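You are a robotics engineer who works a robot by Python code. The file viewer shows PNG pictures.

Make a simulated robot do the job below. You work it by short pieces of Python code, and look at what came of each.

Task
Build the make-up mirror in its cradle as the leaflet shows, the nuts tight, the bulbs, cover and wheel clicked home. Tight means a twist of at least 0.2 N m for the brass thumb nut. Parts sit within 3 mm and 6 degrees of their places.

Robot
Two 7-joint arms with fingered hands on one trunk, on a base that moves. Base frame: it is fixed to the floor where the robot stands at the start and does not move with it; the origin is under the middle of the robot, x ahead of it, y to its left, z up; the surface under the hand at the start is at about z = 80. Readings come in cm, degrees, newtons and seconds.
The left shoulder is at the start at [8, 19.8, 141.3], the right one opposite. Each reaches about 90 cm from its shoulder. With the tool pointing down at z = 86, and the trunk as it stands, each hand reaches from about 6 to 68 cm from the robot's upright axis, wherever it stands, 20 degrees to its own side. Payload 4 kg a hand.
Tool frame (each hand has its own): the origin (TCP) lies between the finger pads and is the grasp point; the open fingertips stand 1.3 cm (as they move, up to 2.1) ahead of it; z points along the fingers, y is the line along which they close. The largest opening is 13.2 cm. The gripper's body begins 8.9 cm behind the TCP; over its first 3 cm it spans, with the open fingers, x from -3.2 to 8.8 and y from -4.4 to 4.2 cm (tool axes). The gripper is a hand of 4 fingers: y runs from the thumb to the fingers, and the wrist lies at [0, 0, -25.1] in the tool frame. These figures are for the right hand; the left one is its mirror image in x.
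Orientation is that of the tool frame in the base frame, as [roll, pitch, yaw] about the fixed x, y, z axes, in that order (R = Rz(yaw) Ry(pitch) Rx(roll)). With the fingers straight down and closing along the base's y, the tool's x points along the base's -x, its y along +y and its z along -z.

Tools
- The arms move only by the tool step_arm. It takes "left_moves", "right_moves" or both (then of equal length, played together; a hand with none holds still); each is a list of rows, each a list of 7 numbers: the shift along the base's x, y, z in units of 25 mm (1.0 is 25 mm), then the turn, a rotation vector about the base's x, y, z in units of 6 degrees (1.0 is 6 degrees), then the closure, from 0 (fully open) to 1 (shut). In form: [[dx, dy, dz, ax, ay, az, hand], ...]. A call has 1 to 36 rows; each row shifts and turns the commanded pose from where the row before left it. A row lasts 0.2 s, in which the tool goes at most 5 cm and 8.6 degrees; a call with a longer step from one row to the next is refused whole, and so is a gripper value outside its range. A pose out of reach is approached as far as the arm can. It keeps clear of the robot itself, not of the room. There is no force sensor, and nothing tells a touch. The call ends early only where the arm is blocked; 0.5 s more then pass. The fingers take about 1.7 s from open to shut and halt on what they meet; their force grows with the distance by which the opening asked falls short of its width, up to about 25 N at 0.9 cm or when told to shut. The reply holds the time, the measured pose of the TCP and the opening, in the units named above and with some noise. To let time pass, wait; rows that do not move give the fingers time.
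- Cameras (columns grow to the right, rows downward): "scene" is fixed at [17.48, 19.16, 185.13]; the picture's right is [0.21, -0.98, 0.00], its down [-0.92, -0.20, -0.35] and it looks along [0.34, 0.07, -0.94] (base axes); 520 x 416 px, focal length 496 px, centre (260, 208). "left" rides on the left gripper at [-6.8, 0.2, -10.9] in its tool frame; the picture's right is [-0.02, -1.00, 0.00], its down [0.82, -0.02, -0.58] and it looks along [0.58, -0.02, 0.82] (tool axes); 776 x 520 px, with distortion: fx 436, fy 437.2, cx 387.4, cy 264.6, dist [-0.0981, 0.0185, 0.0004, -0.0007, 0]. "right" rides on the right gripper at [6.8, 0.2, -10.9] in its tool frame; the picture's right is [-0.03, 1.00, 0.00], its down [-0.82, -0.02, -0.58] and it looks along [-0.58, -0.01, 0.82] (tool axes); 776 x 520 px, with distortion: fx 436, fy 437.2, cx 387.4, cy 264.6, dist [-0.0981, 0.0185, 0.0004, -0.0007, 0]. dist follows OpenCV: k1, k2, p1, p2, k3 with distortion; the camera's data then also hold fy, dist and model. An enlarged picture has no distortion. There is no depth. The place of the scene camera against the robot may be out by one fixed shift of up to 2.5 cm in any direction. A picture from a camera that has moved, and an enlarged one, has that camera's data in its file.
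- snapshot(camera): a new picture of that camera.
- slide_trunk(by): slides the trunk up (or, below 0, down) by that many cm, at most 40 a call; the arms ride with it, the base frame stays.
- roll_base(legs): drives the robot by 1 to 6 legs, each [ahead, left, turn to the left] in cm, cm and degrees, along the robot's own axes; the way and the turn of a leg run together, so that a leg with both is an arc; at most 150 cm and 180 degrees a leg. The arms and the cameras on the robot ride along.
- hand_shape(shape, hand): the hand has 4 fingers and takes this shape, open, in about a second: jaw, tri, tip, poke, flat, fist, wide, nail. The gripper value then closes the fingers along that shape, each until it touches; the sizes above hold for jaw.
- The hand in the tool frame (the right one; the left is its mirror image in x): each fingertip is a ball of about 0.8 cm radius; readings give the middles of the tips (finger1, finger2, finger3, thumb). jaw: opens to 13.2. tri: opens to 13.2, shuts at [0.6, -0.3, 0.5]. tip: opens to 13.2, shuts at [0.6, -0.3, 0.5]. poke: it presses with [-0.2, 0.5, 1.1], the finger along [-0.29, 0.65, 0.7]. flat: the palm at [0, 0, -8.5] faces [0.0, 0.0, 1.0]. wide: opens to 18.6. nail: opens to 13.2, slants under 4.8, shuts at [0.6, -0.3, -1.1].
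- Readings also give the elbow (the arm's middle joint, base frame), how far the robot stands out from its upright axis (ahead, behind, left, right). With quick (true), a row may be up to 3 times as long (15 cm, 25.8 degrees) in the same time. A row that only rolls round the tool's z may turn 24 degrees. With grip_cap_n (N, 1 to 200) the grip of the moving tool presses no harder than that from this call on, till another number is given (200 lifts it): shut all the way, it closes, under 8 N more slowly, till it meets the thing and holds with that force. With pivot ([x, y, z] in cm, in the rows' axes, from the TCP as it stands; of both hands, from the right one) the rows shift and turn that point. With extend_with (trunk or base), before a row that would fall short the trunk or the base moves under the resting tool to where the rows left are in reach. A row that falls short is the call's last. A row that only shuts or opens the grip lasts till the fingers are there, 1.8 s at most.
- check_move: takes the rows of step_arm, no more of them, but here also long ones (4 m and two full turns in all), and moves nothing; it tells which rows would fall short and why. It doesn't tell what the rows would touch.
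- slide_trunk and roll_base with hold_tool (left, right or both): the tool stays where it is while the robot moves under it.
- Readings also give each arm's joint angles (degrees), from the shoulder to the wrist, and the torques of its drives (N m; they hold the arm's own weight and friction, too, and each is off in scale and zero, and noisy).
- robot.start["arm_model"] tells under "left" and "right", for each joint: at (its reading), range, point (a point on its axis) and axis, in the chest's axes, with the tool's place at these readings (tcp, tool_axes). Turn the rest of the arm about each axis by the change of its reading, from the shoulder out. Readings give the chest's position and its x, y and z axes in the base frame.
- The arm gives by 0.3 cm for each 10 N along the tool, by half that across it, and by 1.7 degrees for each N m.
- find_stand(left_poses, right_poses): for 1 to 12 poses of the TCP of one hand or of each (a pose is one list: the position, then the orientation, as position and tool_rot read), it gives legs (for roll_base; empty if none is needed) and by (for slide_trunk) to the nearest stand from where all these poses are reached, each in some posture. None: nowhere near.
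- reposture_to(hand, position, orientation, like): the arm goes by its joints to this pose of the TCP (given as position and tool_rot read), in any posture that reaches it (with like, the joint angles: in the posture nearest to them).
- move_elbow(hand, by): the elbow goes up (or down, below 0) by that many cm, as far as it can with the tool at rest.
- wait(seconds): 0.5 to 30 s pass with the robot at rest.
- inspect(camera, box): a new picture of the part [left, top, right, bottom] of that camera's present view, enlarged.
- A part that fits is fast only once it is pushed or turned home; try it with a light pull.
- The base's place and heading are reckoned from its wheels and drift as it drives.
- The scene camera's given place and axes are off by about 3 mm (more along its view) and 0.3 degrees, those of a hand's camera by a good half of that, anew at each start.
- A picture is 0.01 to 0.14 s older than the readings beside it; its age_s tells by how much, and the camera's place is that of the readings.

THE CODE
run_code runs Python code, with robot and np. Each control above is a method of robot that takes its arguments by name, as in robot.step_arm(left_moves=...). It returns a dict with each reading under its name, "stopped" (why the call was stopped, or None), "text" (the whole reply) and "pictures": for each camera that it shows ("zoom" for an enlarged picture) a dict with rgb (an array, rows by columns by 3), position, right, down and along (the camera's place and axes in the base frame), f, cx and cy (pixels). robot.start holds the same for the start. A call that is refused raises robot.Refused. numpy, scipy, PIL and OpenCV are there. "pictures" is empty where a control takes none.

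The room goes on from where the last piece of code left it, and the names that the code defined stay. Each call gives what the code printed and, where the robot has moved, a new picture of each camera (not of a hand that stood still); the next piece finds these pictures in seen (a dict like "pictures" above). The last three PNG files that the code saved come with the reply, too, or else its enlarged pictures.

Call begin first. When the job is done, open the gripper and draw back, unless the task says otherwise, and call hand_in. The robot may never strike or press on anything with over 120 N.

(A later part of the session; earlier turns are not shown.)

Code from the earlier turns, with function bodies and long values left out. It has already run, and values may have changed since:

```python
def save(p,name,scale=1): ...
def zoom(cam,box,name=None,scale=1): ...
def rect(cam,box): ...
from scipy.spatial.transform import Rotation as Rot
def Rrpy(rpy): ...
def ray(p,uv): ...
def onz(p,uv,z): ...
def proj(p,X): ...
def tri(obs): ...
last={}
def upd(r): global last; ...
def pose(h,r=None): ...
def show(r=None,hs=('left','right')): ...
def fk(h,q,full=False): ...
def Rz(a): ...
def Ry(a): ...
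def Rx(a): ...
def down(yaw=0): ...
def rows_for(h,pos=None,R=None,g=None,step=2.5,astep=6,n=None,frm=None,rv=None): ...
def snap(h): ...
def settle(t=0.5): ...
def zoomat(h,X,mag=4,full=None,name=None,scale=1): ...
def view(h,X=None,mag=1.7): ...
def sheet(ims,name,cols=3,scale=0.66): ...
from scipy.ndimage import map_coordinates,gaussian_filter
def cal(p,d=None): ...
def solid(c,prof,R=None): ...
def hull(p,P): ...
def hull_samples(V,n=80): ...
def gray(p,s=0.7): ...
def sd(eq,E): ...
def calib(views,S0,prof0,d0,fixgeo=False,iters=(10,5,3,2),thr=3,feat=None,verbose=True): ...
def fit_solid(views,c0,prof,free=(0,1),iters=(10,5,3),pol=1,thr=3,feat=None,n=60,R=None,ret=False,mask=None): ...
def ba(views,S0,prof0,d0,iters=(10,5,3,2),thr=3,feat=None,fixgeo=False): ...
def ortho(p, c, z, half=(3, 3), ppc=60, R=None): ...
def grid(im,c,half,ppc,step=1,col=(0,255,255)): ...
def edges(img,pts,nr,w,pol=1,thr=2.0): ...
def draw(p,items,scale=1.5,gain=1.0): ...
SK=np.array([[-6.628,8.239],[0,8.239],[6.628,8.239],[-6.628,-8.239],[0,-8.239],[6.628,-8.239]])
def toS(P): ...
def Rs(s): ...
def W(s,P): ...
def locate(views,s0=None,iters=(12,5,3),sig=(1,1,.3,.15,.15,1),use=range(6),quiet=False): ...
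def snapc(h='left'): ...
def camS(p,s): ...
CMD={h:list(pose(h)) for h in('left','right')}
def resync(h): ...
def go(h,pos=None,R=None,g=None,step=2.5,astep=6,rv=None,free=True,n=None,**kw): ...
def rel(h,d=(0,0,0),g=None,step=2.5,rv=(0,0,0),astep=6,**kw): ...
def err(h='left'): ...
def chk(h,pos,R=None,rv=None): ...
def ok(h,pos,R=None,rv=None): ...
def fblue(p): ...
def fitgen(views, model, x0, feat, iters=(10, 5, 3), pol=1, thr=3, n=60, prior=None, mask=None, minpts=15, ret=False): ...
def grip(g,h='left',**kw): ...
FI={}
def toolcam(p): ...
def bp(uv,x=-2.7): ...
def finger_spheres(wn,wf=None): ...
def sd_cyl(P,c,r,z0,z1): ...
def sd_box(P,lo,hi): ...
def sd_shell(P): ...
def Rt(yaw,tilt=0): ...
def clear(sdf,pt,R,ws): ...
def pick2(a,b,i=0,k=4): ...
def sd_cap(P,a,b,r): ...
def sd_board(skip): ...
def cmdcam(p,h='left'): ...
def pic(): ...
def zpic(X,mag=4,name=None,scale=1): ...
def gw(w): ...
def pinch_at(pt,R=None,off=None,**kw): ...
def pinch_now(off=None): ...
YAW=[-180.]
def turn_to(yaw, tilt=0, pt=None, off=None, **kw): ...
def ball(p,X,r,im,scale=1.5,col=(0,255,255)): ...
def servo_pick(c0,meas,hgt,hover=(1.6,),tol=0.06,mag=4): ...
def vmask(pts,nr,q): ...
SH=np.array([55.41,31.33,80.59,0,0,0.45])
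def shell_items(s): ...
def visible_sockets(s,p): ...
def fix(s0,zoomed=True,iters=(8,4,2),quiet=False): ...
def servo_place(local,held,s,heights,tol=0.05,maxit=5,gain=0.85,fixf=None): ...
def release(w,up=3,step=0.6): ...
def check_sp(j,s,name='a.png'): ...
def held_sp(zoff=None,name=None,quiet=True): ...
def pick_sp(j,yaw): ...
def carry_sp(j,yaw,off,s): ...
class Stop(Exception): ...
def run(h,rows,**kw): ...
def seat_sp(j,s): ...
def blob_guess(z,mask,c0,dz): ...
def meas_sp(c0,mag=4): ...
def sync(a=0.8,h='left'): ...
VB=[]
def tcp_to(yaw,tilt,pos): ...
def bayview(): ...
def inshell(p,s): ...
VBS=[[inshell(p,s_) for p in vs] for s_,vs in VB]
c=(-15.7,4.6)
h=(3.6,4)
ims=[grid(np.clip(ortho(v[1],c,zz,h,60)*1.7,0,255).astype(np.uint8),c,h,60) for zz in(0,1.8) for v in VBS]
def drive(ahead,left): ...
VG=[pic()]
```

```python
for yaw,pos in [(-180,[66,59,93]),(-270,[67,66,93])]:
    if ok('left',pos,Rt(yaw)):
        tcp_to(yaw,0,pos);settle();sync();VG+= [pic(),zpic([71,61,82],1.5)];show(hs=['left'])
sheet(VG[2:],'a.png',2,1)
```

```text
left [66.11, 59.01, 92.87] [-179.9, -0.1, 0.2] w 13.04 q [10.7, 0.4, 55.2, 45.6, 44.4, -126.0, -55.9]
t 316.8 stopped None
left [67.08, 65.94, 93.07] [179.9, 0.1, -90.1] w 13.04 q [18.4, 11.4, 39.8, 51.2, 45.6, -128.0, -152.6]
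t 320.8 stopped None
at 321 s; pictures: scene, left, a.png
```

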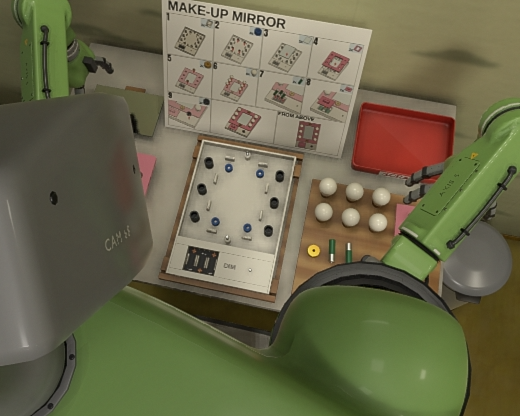

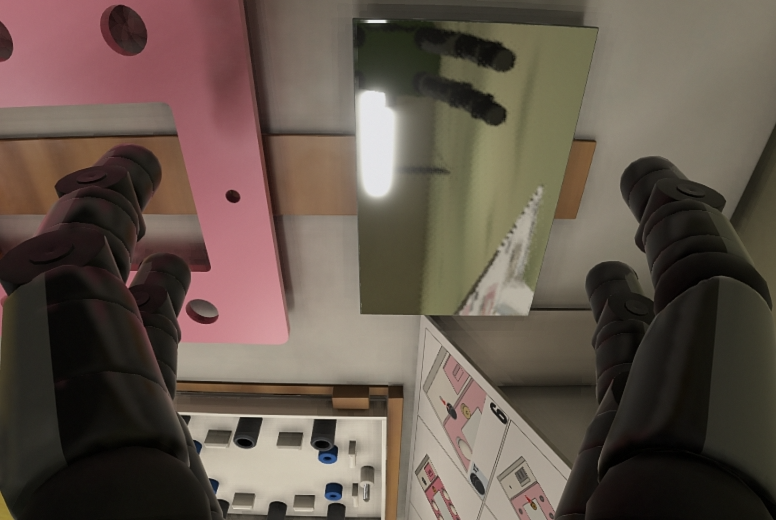

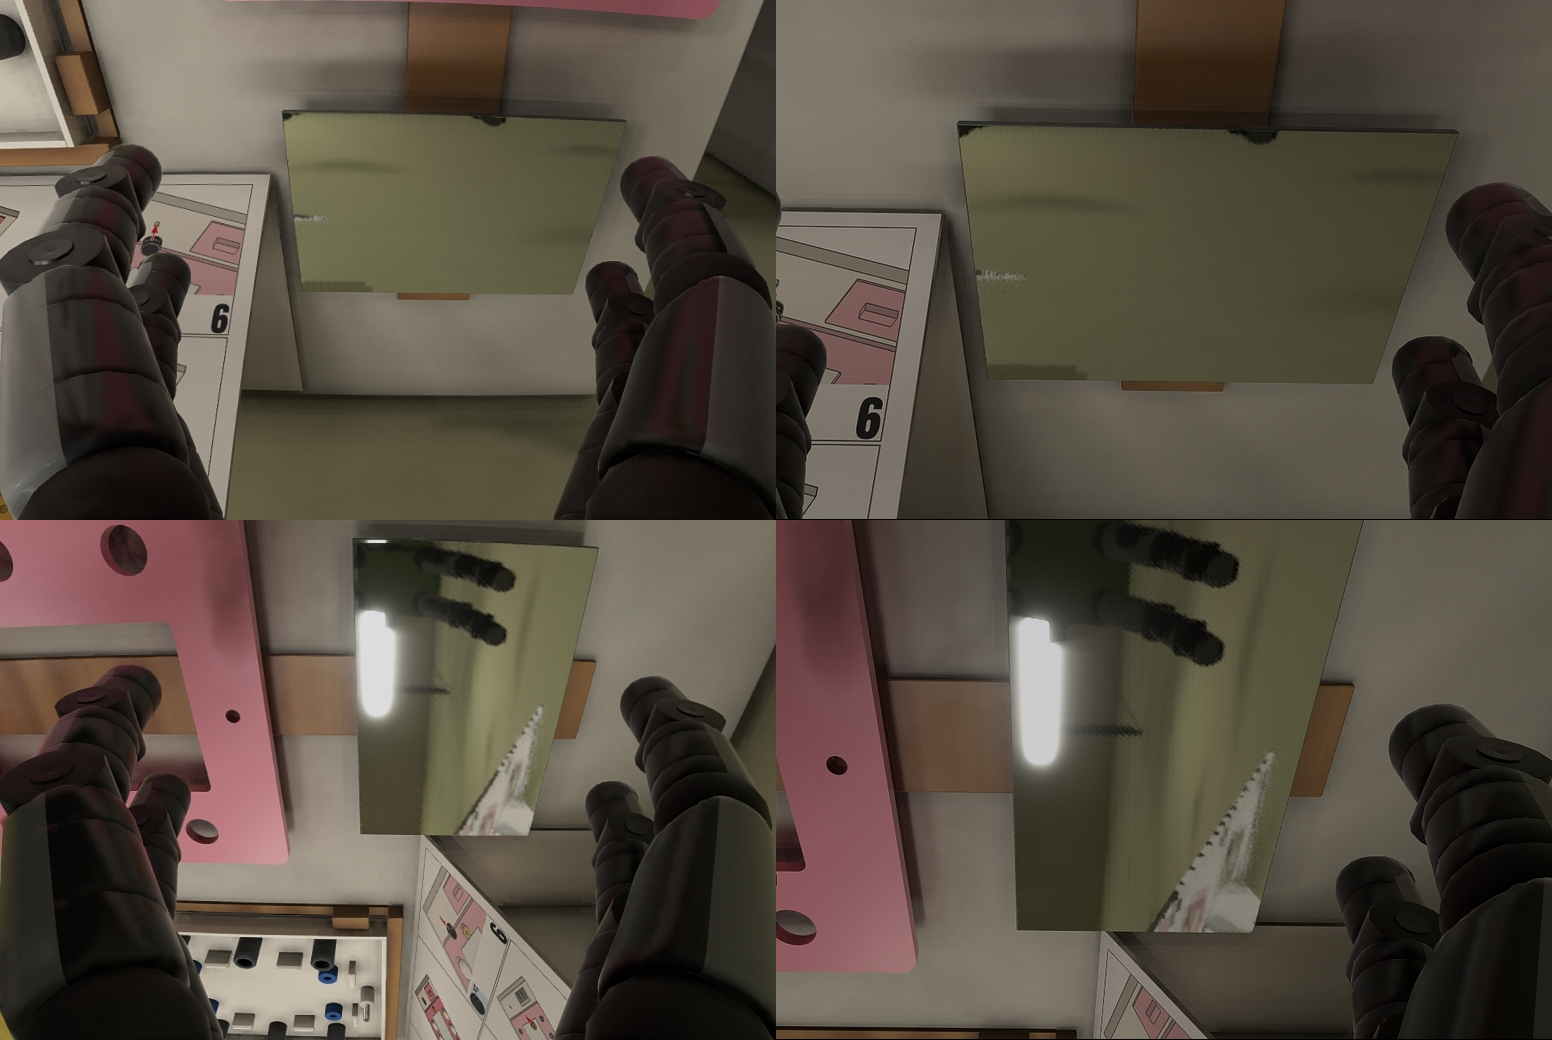

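```python
A,B,C=VG[0],VG[2],VG[4]
pts={'gNR':[(A,(296.5,224)),(B,(283,113)),(C,(360,314))],'gNL':[(A,(577,229)),(B,(626,123)),(C,(353,20))],'gFL':[(A,(539,356)),(B,(574,294)),(C,(598,29))],'gFR':[(A,(310,354)),(B,(302,291)),(C,(529,316))],
'leaf':[(A,(285,262)),(B,(270,175)),(C,(421,315))],'railFR':[(B,(398,299)),(C,(576,218))],'railFL':[(B,(469,299)),(C,(596,141))],'hole':[(A,(449,116)),(C,(233,196))],'bh':[(A,(280,36)),(C,(202,311))],'bh2':[(A,(623,46)),(C,(124,29))]}
for k,v in pts.items(): print(k,*tri(v))
print(onz(B,(302,390),79.9),onz(C,(600,310),79.9))
save(np.zeros((8,8,3),np.uint8),'a.png')
```

```text
gNR [65.4  53.87 82.73] [array([-0.9,  0.9]), array([0.1, 0.2]), array([-0.8, -1. ])]
gNL [65.28 70.85 82.7 ] [array([-1.5,  0.9]), array([ 0.3, -0.1]), array([-1.4, -1.7])]
gFL [76.15 70.97 82.87] [array([-0.9,  0.5]), array([-0.1,  0.8]), array([-1.9, -1.9])]
gFR [76.53 53.83 82.61] [array([-0.5,  0.3]), array([-0.1,  1.1]), array([-1.1, -1.2])]
leaf [69.51 52.34 80.89] [array([-1.5,  1.5]), array([0.1, 1. ]), array([-1.7, -1.9])]
railFR [78.9  59.96 80.34] [array([-0.4,  0.9]), array([-0.8, -0.7])]
railFL [78.77 64.95 80.36] [array([-0.4,  0.8]), array([-0.9, -0.7])]
hole [58.69 62.27 82.98] [array([-0.8,  0.8]), array([-0.8, -0.7])]
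bh [55.11 53.98 82.94] [array([-0.9,  1. ]), array([-0.7, -0.7])]
bh2 [54.89 70.53 82.73] [array([-0.9,  0.6]), array([-1. , -0.7])]
[89.5  52.21 79.9 ] [83.22 51.98 79.9 ]
at 321 s; pictures: a.png
```

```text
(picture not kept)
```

```python
def boxpts(x,L,Wd,T,z0=0):
    # x: cx,cy,ztop,yaw[,rx,ry]
    P=np.array([[a*L/2,b*Wd/2,c] for a in(1,-1) for b in(1,-1) for c in(z0,z0-T)])
    R=Rz(x[3]) if len(x)<6 else Ry(x[5])@Rx(x[4])@Rz(x[3])
    return P@R.T+np.array(x[:3])
def fcol(p):
    a=np.log(gaussian_filter(p['rgb'].astype(float),(0.7,0.7,0))+15)*50
    m=a.mean(2,keepdims=True);return m*0.6+(a-m)*2.5
def finger_mask(wn=None,wf=None,pad=0.25):
    def mask(pts,nr,q):
        t=np.array(last['left_fingertips']);w1=t[0,1]-t[3,1]-1.6;w2=t[1,1]-t[2,1]-1.6
        F=finger_spheres(max(0,w1),max(0,w2));P,R=q['cmd']
        ex=[]
        for f in F[14::15]:
            for k in np.linspace(0,1,8): ex.append([f[0],f[1]+(np.sign(f[1])*2.6-f[1])*k,f[2]+(-9-f[2])*k,1.15])
        F=np.vstack([F,ex]);Fw=F[:,:3]@R.T+P
        keep=np.ones(len(pts),bool)
        D=np.array([ray(q,u)[1] for u in pts]);V=Fw-q['position'];t=D@V.T
        dist=np.sqrt(np.maximum(np.sum(V*V,1)[None]-t*t,0))
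        return (dist-F[None,:,3]-pad).min(1)>0
    return mask
def boxitems(P): return [('poly',P[[0,2,6,4]],1),('poly',P[[1,3,7,5]],1)]
tcp_to(-270,0,[70.85,65.7,87]);settle();print(err());show(hs=['left'])
p=pic()
GL=np.array([70.85,62.38,82.72,90.3])
x,e,n=fitgen([p],lambda x:[boxpts(x[:4],17,x[4],.3)],np.r_[GL,11],fcol,iters=(12,6,3,2),n=200,mask=finger_mask(),ret=True,thr=1.5,prior=[1,1,.3,2,.2]);print(x,e,n)
save(draw(p,boxitems(boxpts(x[:4],17,x[4],.3)),1.5,1.3),'a.png')
z=zpic(boxpts(x[:4],17,x[4],.3)[0],6);save(draw(z,boxitems(boxpts(x[:4],17,x[4],.3)),1,1.5),'b.png')
```

```text
(array([-0.04,  0.11, -0.08]), array([ 0.1, -0. , -0.1]))
left [70.81, 65.81, 86.92] [-180.0, 0.1, -90.1] w 13.04 q [17.0, 25.8, 23.6, 39.2, 34.1, -107.2, -162.7]
t 322.4 stopped None
[70.85 62.3  82.86 90.36 11.04] 0.29 161
at 322 s; pictures: scene, left, a.png, b.png
```

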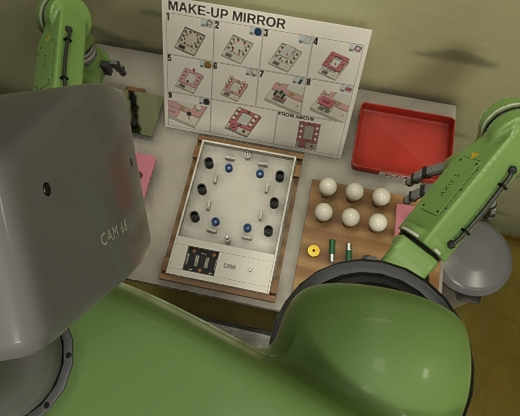

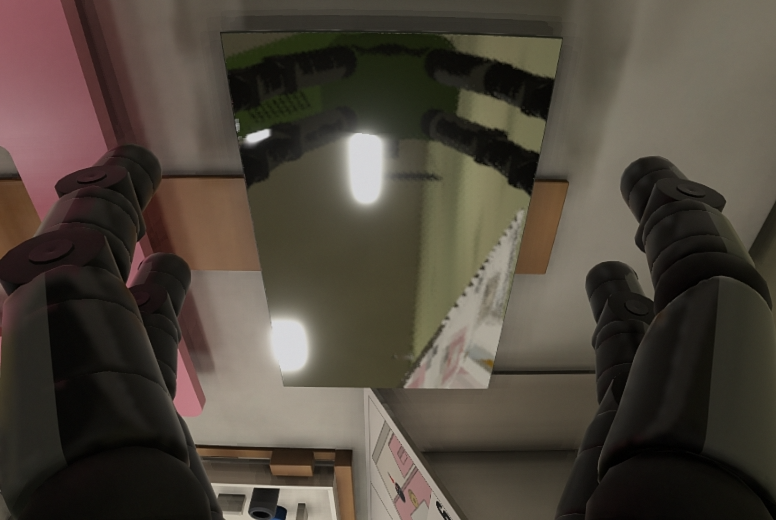

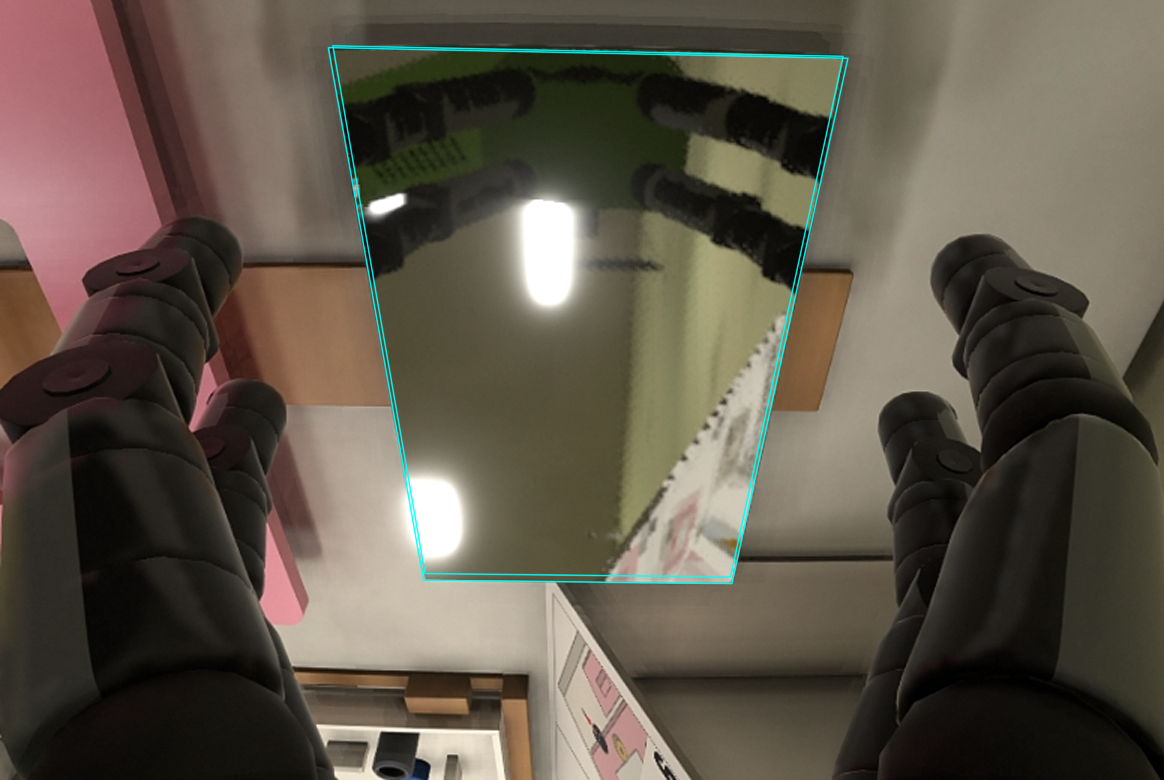

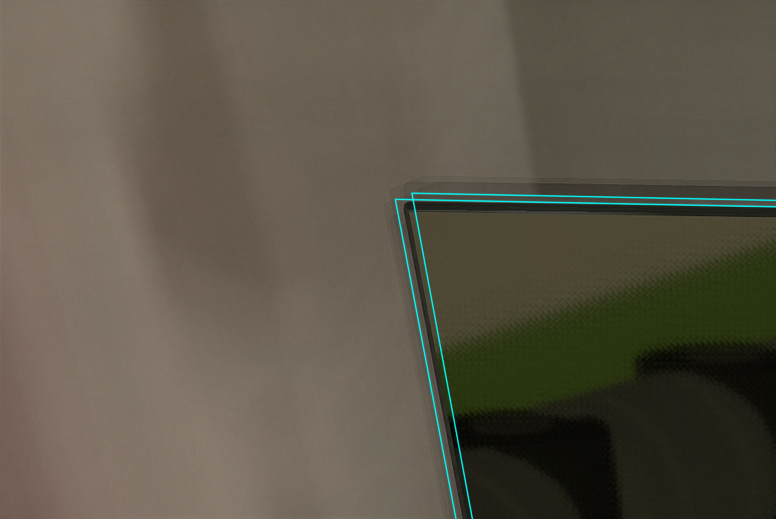

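```python
def fgray(p): return np.log(gray(p)+12)*60
def meas_glass(x0,tilt=False,name=None,iters=(5,2.5,1.2)):
    P=boxpts(x0,17,11,.33);vs=[]
    p=cmdcam(dict(FI['jaw',0.87]))
    for k in(0,2,4,6):
        u,v=proj(p,P[k])
        if 0<u<776 and -20<v<520: vs.append(zpic(P[k]*0.88+0.12*P.mean(0),3.2))
    x,e,n=fitgen(vs,lambda x:[boxpts(x,17,11,.33)],x0,fgray,iters=iters,n=900,mask=finger_mask(),ret=True,thr=4,prior=[1,1,.3,2]+([1,1] if len(x0)>4 else []))
    if name: sheet([draw(z,boxitems(boxpts(x,17,11,.33)),1,1.4) for z in vs],name,2,0.9)
    return x,e,n
GL,e,n=meas_glass(x[:4]-[0,0,.1,0]);print(GL,e,n)
grip(gw(12.6))
Rg=Rt(GL[3]-360);
pinch_at([*GL[:2],82.76-0.17-0.1+1.5],Rg,off=np.array([3.3,-0.07,0.5]),step=1);settle()
GL,e,n=meas_glass(GL,name='a.png');print(GL,e,n,err())
```

```text
[70.88 62.27 82.81 90.6 ] 0.26 581
[70.87 62.34 82.85 90.74] 0.18 426 (array([-0.12,  0.04, -0.08]), array([-0.3, -0.1, -0.2]))
at 325 s; pictures: scene, left, a.png
```

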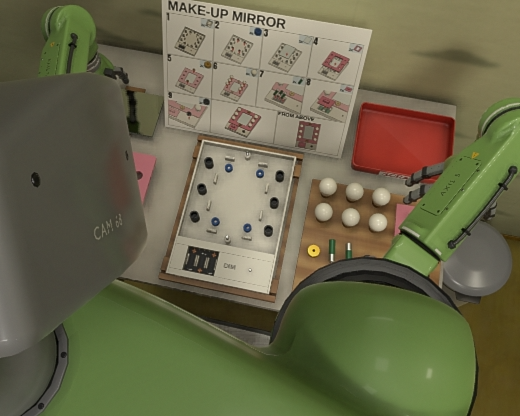

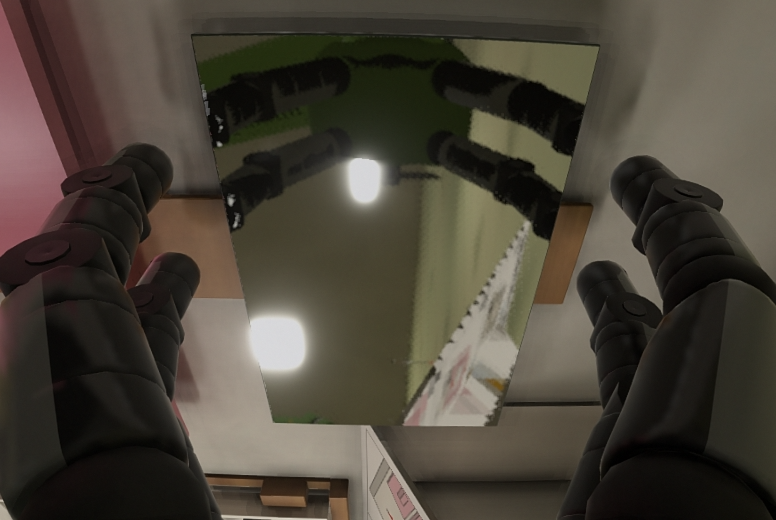

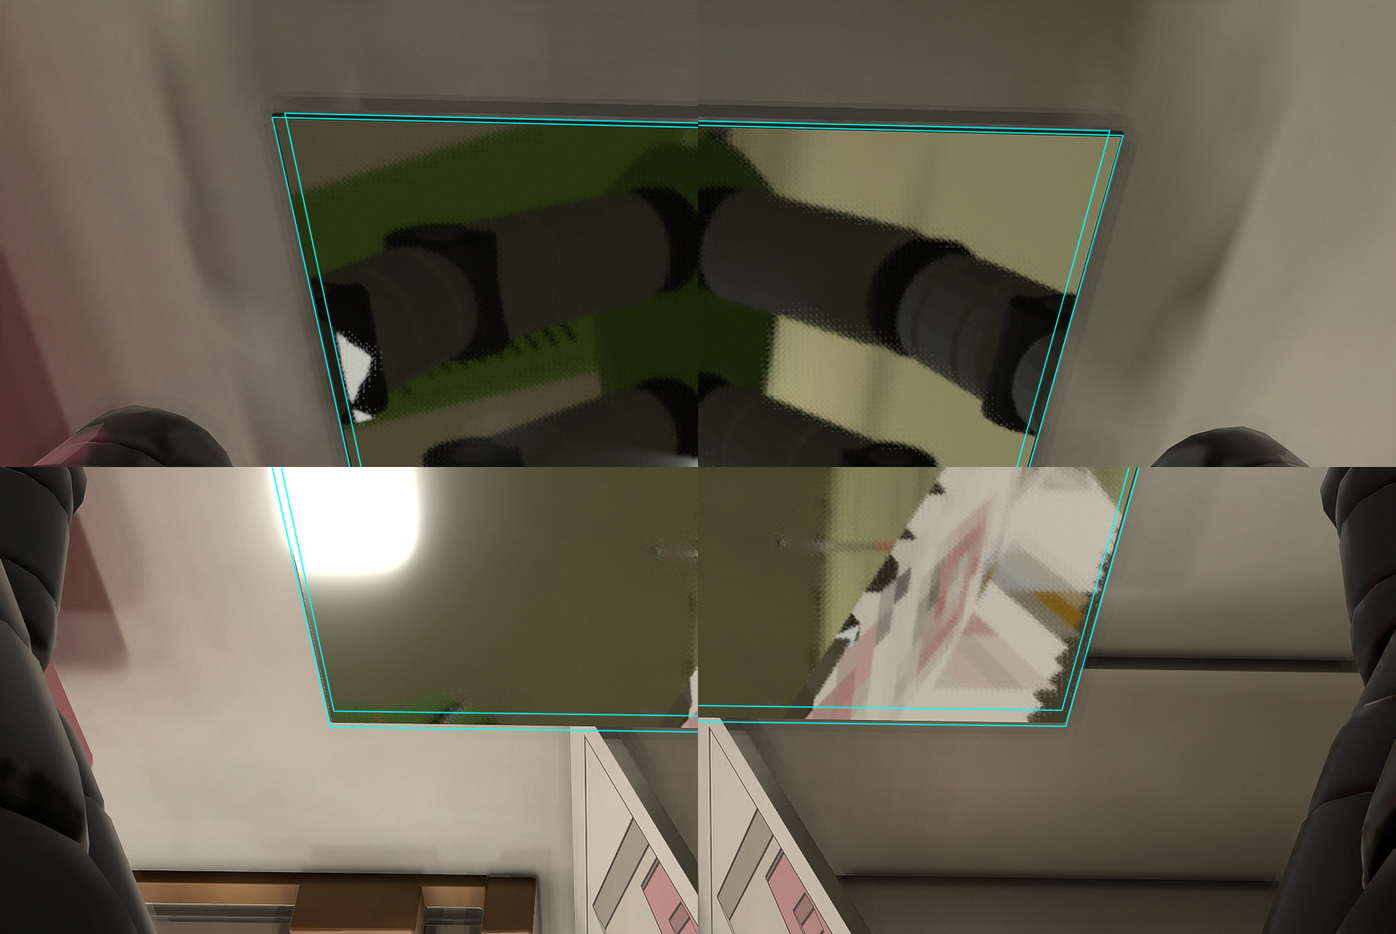

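```python
GOFF=np.array([3.3,-0.04,0.5])
pinch_at([*GL[:2],82.53],Rt(GL[3]-360),off=GOFF,step=0.5);settle()
x,e,n=meas_glass(GL);P,R=CMD['left'];print(x,e,n,(x[:3]-P)@R,err())
grip(gw(11.6));grip(1.0,grip_cap_n=15);settle(0.7);print(last['left_grip_width'],last['left_fingertips'])
rel('left',[0,0,1.2],step=0.3);settle();print(last['left_grip_width'],last['left_fingertips'])
x,e,n=meas_glass(np.r_[x+[0,0,1.2,0],0,0],tilt=True,name='a.png',iters=(8,4,2,1.2));P,R=CMD['left'];print(x,e,n,(x[:3]-P)@R,err())
```

```text
[71.   62.37 82.78 90.36] 0.15 363 [ 3.27 -0.17  0.25] (array([-0.24, -0.07, -0.14]), array([-0.5 ,  0.09,  0.06]))
10.46 [[-1.76, 6.05, 0.58], [1.83, 5.95, 0.5], [1.75, -5.98, 0.6], [-1.8, -5.97, 0.56]]
10.46 [[-1.76, 6.05, 0.58], [1.83, 5.95, 0.5], [1.75, -5.98, 0.6], [-1.8, -5.97, 0.56]]
[70.88 62.36 83.98 90.68  1.08 -0.15] 0.1 495 [ 3.28 -0.04  0.25] (array([ 0.  , -0.02, -0.26]), array([-0.4 ,  0.09,  0.16]))
at 331 s; pictures: scene, left, a.png
```

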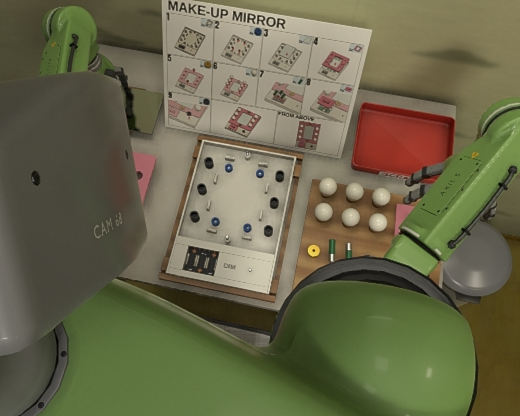

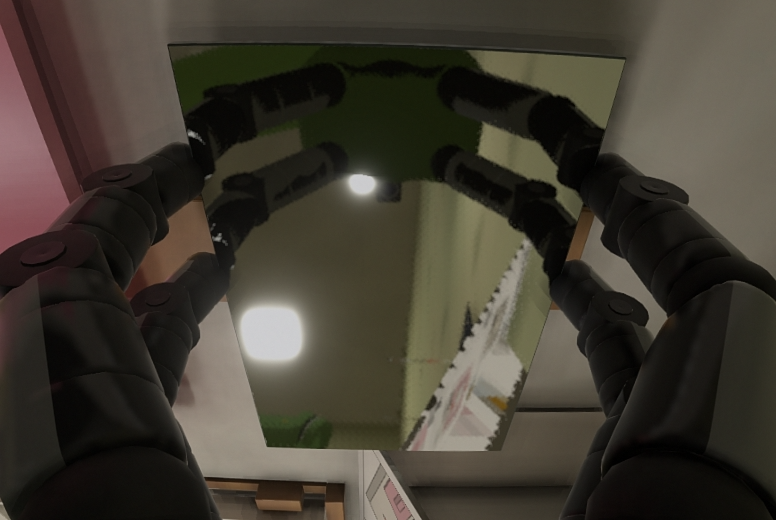

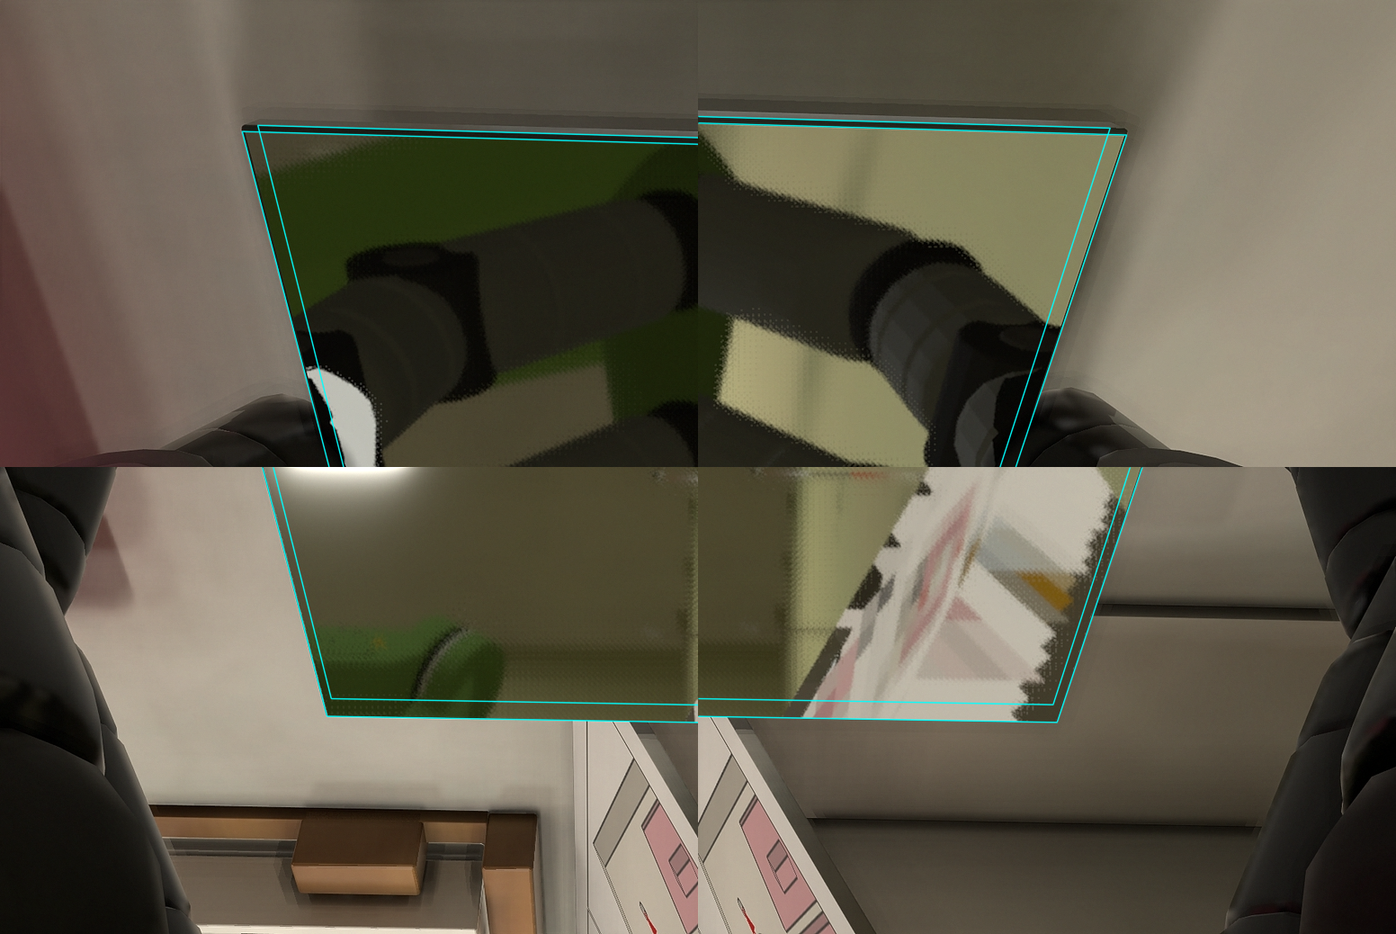

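```python
def glass_in_tool(x):
    P,R=CMD['left'];Rg=Ry(x[5])@Rx(x[4])@Rz(x[3]);return (x[:3]-P)@R,R.T@Rg
def glass_from_tool(gt):
    P,R=CMD['left'];Rg=R@gt[1];a=Rot.from_matrix(Rg).as_euler('zxy',degrees=True)
    return np.r_[P+R@gt[0],a]
GT=glass_in_tool(x);print(glass_from_tool(GT),x)
rel('left',[0,0,5.5],step=0.8)
go('left',[57,62,90],step=1.5)
go('left',[52.1,48,90],Rt(-180),step=1.5,astep=4);YAW[0]=-180
go('left',[52.1,31.3,88.5],step=1.5);settle();print(err());sync();show(hs=['left'])
p=pic();s=locate(p,SH,iters=(25,12,5,3),use=[0,3])
```

```text
[70.88 62.36 83.98 90.68  1.08 -0.15] [70.88 62.36 83.98 90.68  1.08 -0.15]
(array([-0.14, -0.09, -0.23]), array([ 0.1, -0. , -0.1]))
left [51.96, 31.21, 88.27] [-179.9, 0.0, -0.1] w 10.47 q [-30.9, -26.6, 68.9, 51.5, 37.9, -114.8, -21.0]
t 344.0 stopped None
no sockets
at 344 s; pictures: scene, left
```

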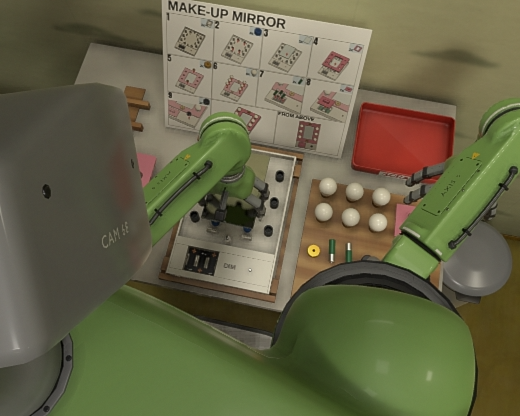

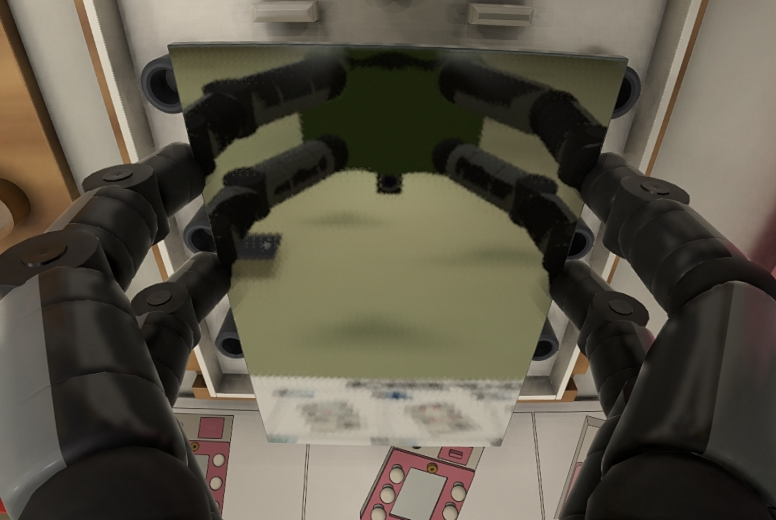

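```python
go('left',[52.1,31.3,85.6],step=0.8);settle()
p=pic();s=locate(p,SH,iters=(25,12,5,3))
x,e,n=meas_glass(glass_from_tool(GT),tilt=True,name='a.png',iters=(8,4,2,1.2));GT=glass_in_tool(x);print(x,e,n,GT[0],err(),last['left_fingertips'])
```

```text
shell [55.422, 31.297, 80.475, -0.051, -0.029, 0.629] sockets [2, 3, 5] res 0.17
[ 55.39  31.38  85.3  179.76  -0.43   1.83] 0.07 424 [ 3.29 -0.09  0.3 ] (array([0.1 , 0.  , 0.18]), array([ 0.05, -0.  , -0.05])) [[-1.83, 5.93, 0.56], [1.86, 5.99, 0.63], [1.79, -6.12, 0.58], [-1.87, -6.15, 0.53]]
at 346 s; pictures: scene, left, a.png
```

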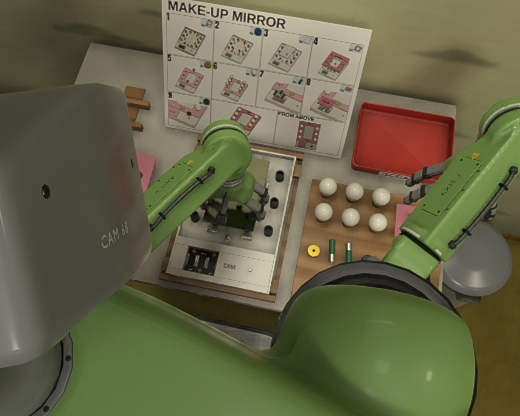

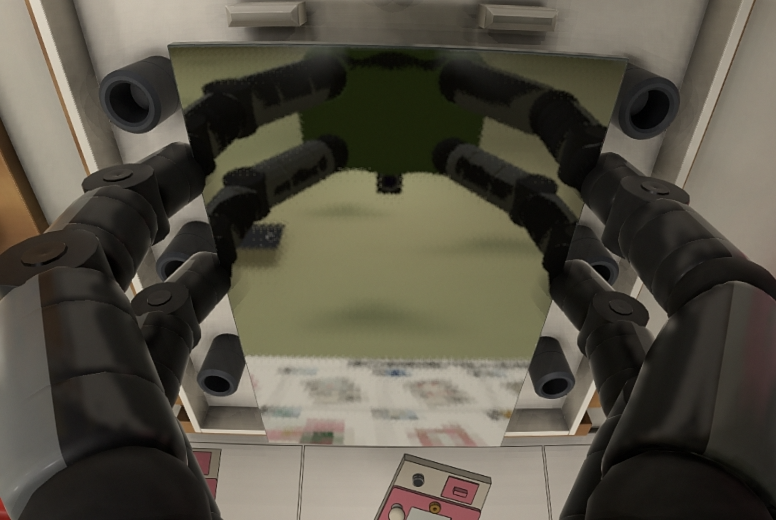

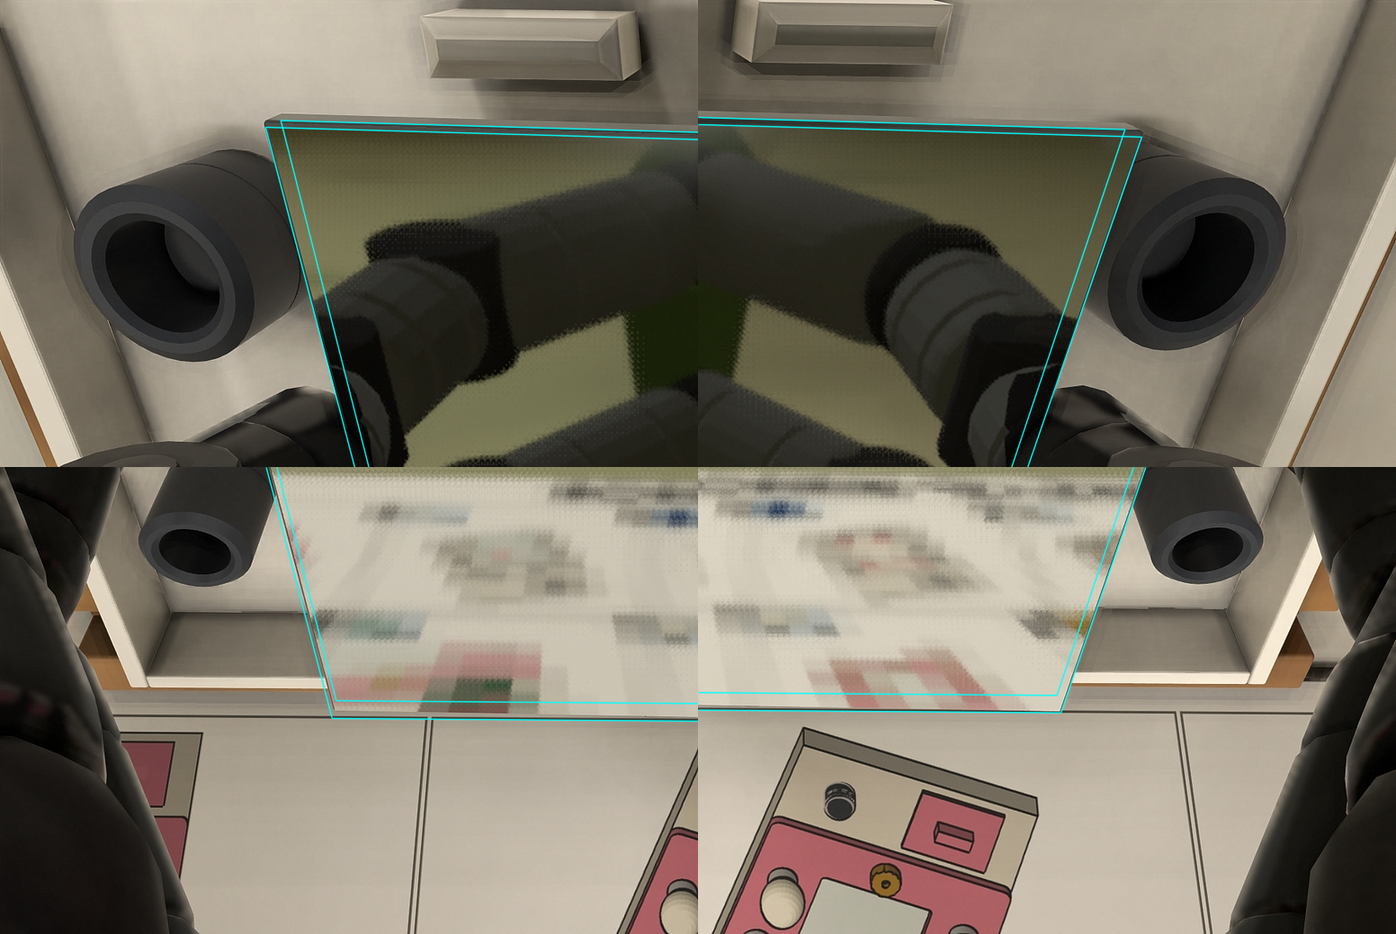

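```python
def align_plate(s,GT,zt,yaw_add=180,gain=1,step=0.4,dxy=(0,0)):
    P,R=CMD['left'];Rw=Rs(s)@Rz(yaw_add);Rn=Rw@GT[1].T
    Pn=W(s,[dxy[0],dxy[1],zt])-Rn@GT[0]
    go('left',P+(Pn-P)*gain,Rn,step=step,astep=1)
def plate_resid(s,x,yaw_add=180):
    Rg=Ry(x[5])@Rx(x[4])@Rz(x[3]);return (x[:3]-s[:3])@Rs(s),np.degrees(Rot.from_matrix(Rs(s).T@Rg@Rz(-yaw_add)).as_rotvec())
def fix4(s):
    p=pic();s=locate(p,s,iters=(8,4,2),quiet=True)
    vs=[p]+[zpic(W(s,[*SK[j],1.2]),3.5) for j in(0,3,2,5)]
    return locate(vs,s,iters=(4,2,1.5),sig=(1,1,.3,.2,.2,.5)),vs
for zt in(3.4,2.45):
    align_plate(s,GT,zt);settle()
    s,vs=fix4(s);x,e,n=meas_glass(glass_from_tool(GT),tilt=True,iters=(4,2,1.2));GT=glass_in_tool(x);print(e,n,plate_resid(s,x),GT[0])
zs=[zpic(W(s,[-8.5,y,1.6]),4) for y in(-4.5,4.5)]
sheet([draw(z,boxitems(boxpts(x,17,11,.33))+shell_items(s),1,1.4) for z in zs],'a.png',2,1)
```

```text
shell [55.365, 31.201, 80.619, 0.064, 0.072, 0.402] sockets [0, 2, 3, 5, 0, 3, 2, 5] res 0.24
0.12 347 (array([0.05, 0.12, 3.28]), array([-0.66, -0.22,  0.14])) [ 3.29 -0.1   0.27]
shell [55.308, 31.278, 80.576, 0.182, 0.032, 0.764] sockets [0, 2, 3, 5, 0, 3, 2, 5] res 0.24
0.07 406 (array([ 0.06, -0.1 ,  2.44]), array([ 1.01,  0.43, -0.17])) [ 3.29 -0.07  0.33]
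at 349 s; pictures: scene, left, a.png
```

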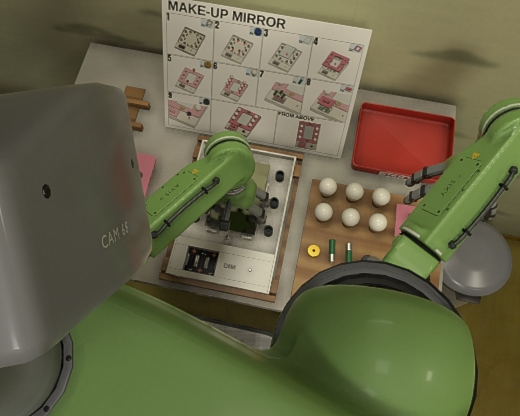

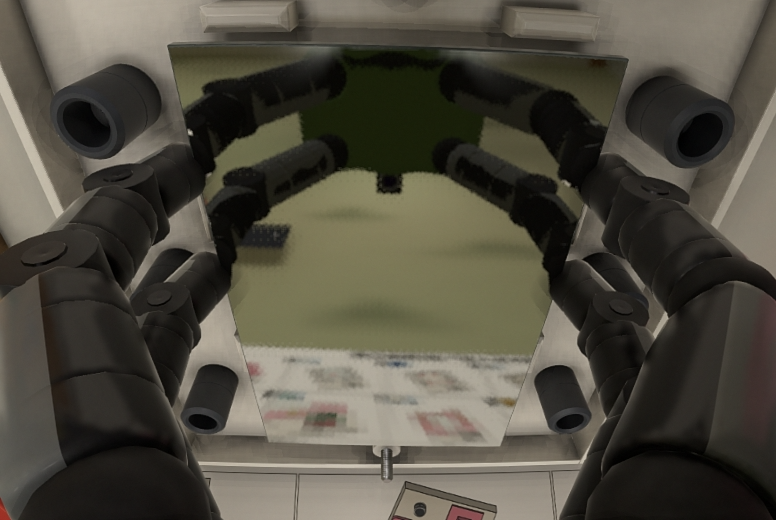

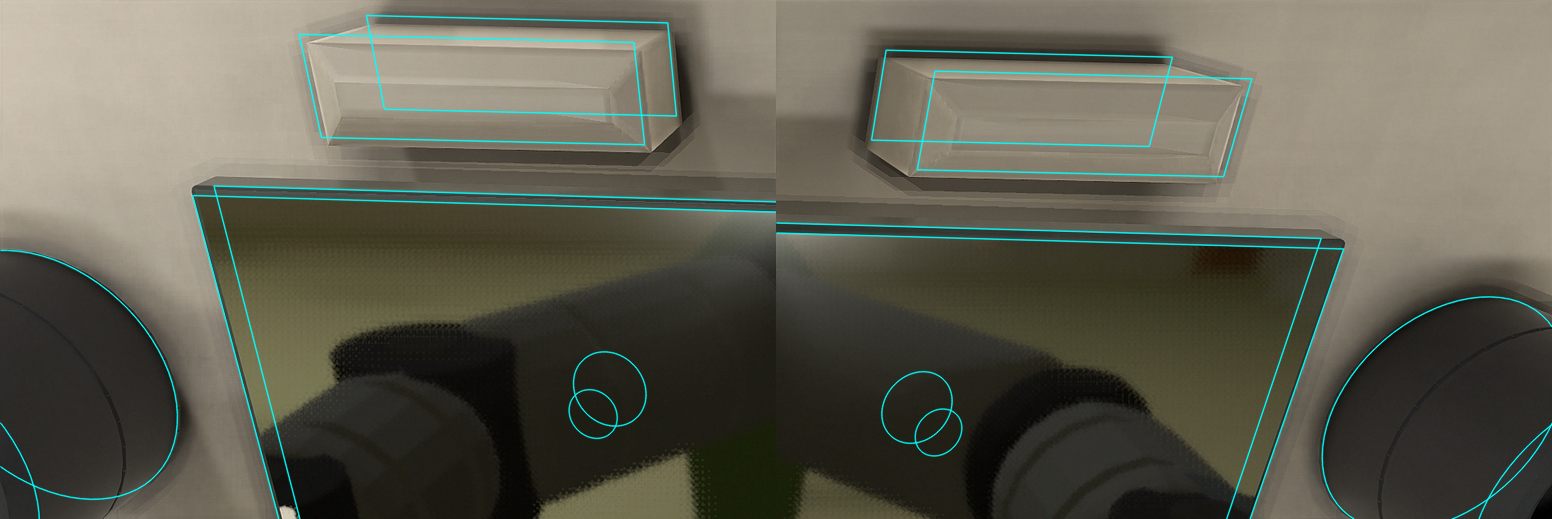

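```python
rel('left',[-0.04,0.09,-0.3],rv=(-0.4,-0.2,0.1));settle()
for it in range(3):
    s,vs=fix4(s);x,e,n=meas_glass(glass_from_tool(GT),tilt=True,iters=(4,2,1.2));GT=glass_in_tool(x);d,a=plate_resid(s,x);print(e,n,d,a,GT[0])
    if np.abs(d[:2]).max()<0.06: break
    rel('left',[-0.8*d[0],-0.8*d[1],0]);settle()
save(np.zeros((8,8,3),np.uint8),'a.png')
```

```text
shell [55.288, 31.279, 80.465, 0.144, 0.28, 0.876] sockets [0, 2, 3, 5, 0, 3, 2, 5] res 0.24
0.07 417 [ 0.03 -0.01  2.26] [ 0.66 -0.02 -0.18] [ 3.29 -0.07  0.33]
at 350 s; pictures: scene, a.png
```

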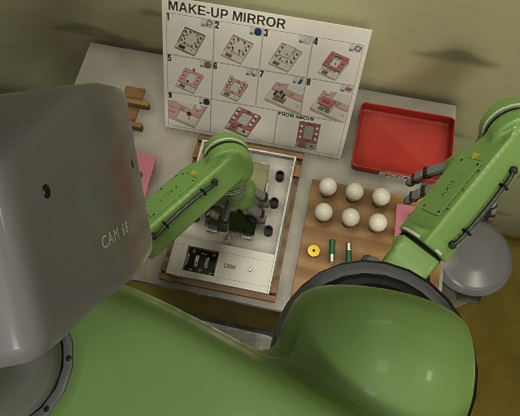

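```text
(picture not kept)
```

```python
rel('left',[0,0,-0.8],step=0.15);settle()
s,vs=fix4(s);x,e,n=meas_glass(glass_from_tool(GT),tilt=True,iters=(6,3,1.2),name='a.png');GT=glass_in_tool(x);d,a=plate_resid(s,x);print(e,n,d,a,GT[0],err(),last['left_fingertips'])
```

```text
shell [55.291, 31.331, 80.429, 0.276, 0.284, 0.842] sockets [0, 2, 3, 5, 0, 3, 2, 5] res 0.27
0.11 380 [ 0.02 -0.06  1.52] [ 0.51 -0.14 -0.12] [ 3.29 -0.07  0.31] (array([ 0.13, -0.04,  0.15]), array([-0.19, -0.27, -0.27])) [[-1.83, 5.93, 0.56], [1.84, 5.89, 0.58], [1.79, -6.12, 0.58], [-1.87, -6.15, 0.53]]
at 352 s; pictures: scene, left, a.png
```

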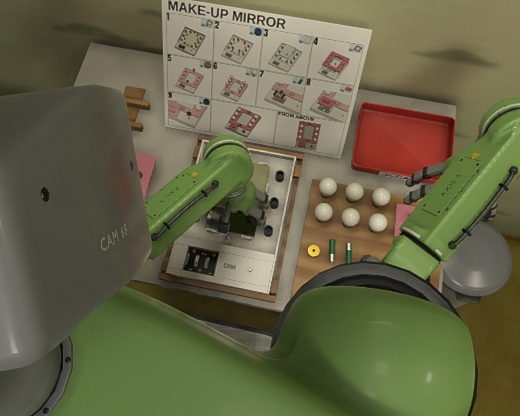

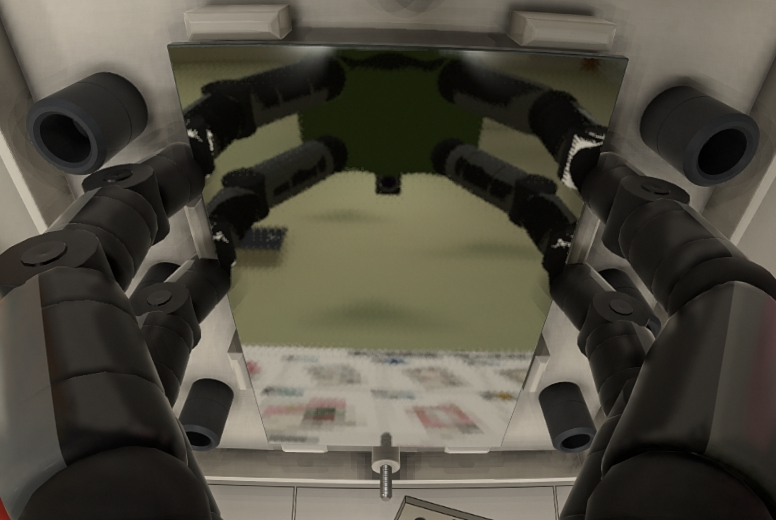

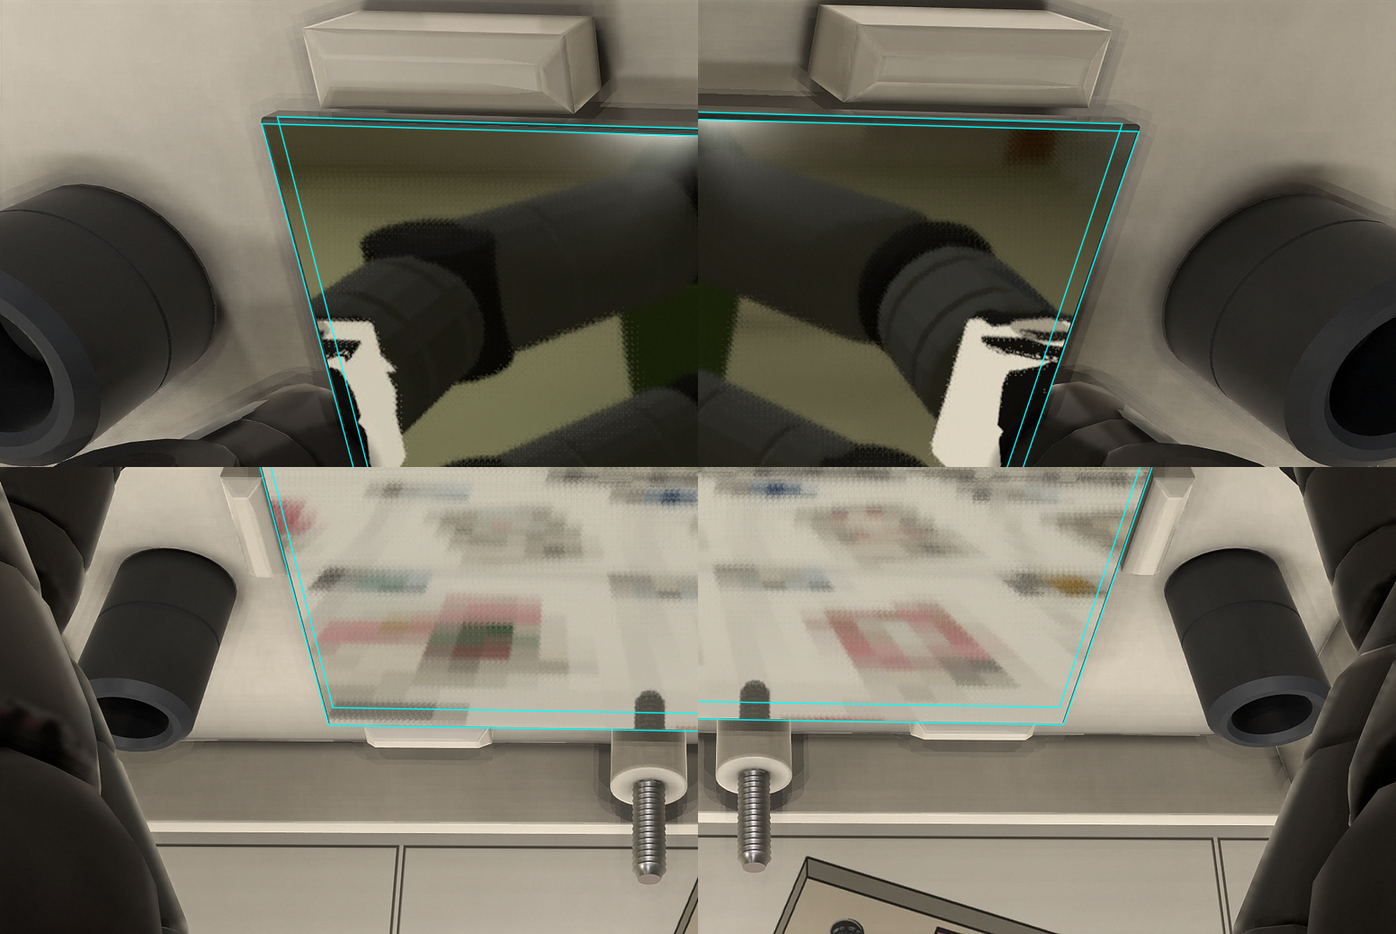

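```python
rel('left',[0,0,-0.1]);release(11.6,up=4,step=0.5)
s,vs=fix4(s);x,e,n=meas_glass(np.r_[W(s,[0,0,1.45]),180+s[5],s[3],s[4]],tilt=True,iters=(6,3,1.2),name='a.png');print(e,n,plate_resid(s,x))
```

```text
shell [55.285, 31.187, 80.5, 0.084, 0.358, 0.821] sockets [0, 1, 2, 3, 4, 5, 0, 3, 2, 5] res 0.22
0.15 497 (array([ 0.02, -0.08,  1.49]), array([ 0.21, -0.08, -0.09]))
at 357 s; pictures: scene, left, a.png
```

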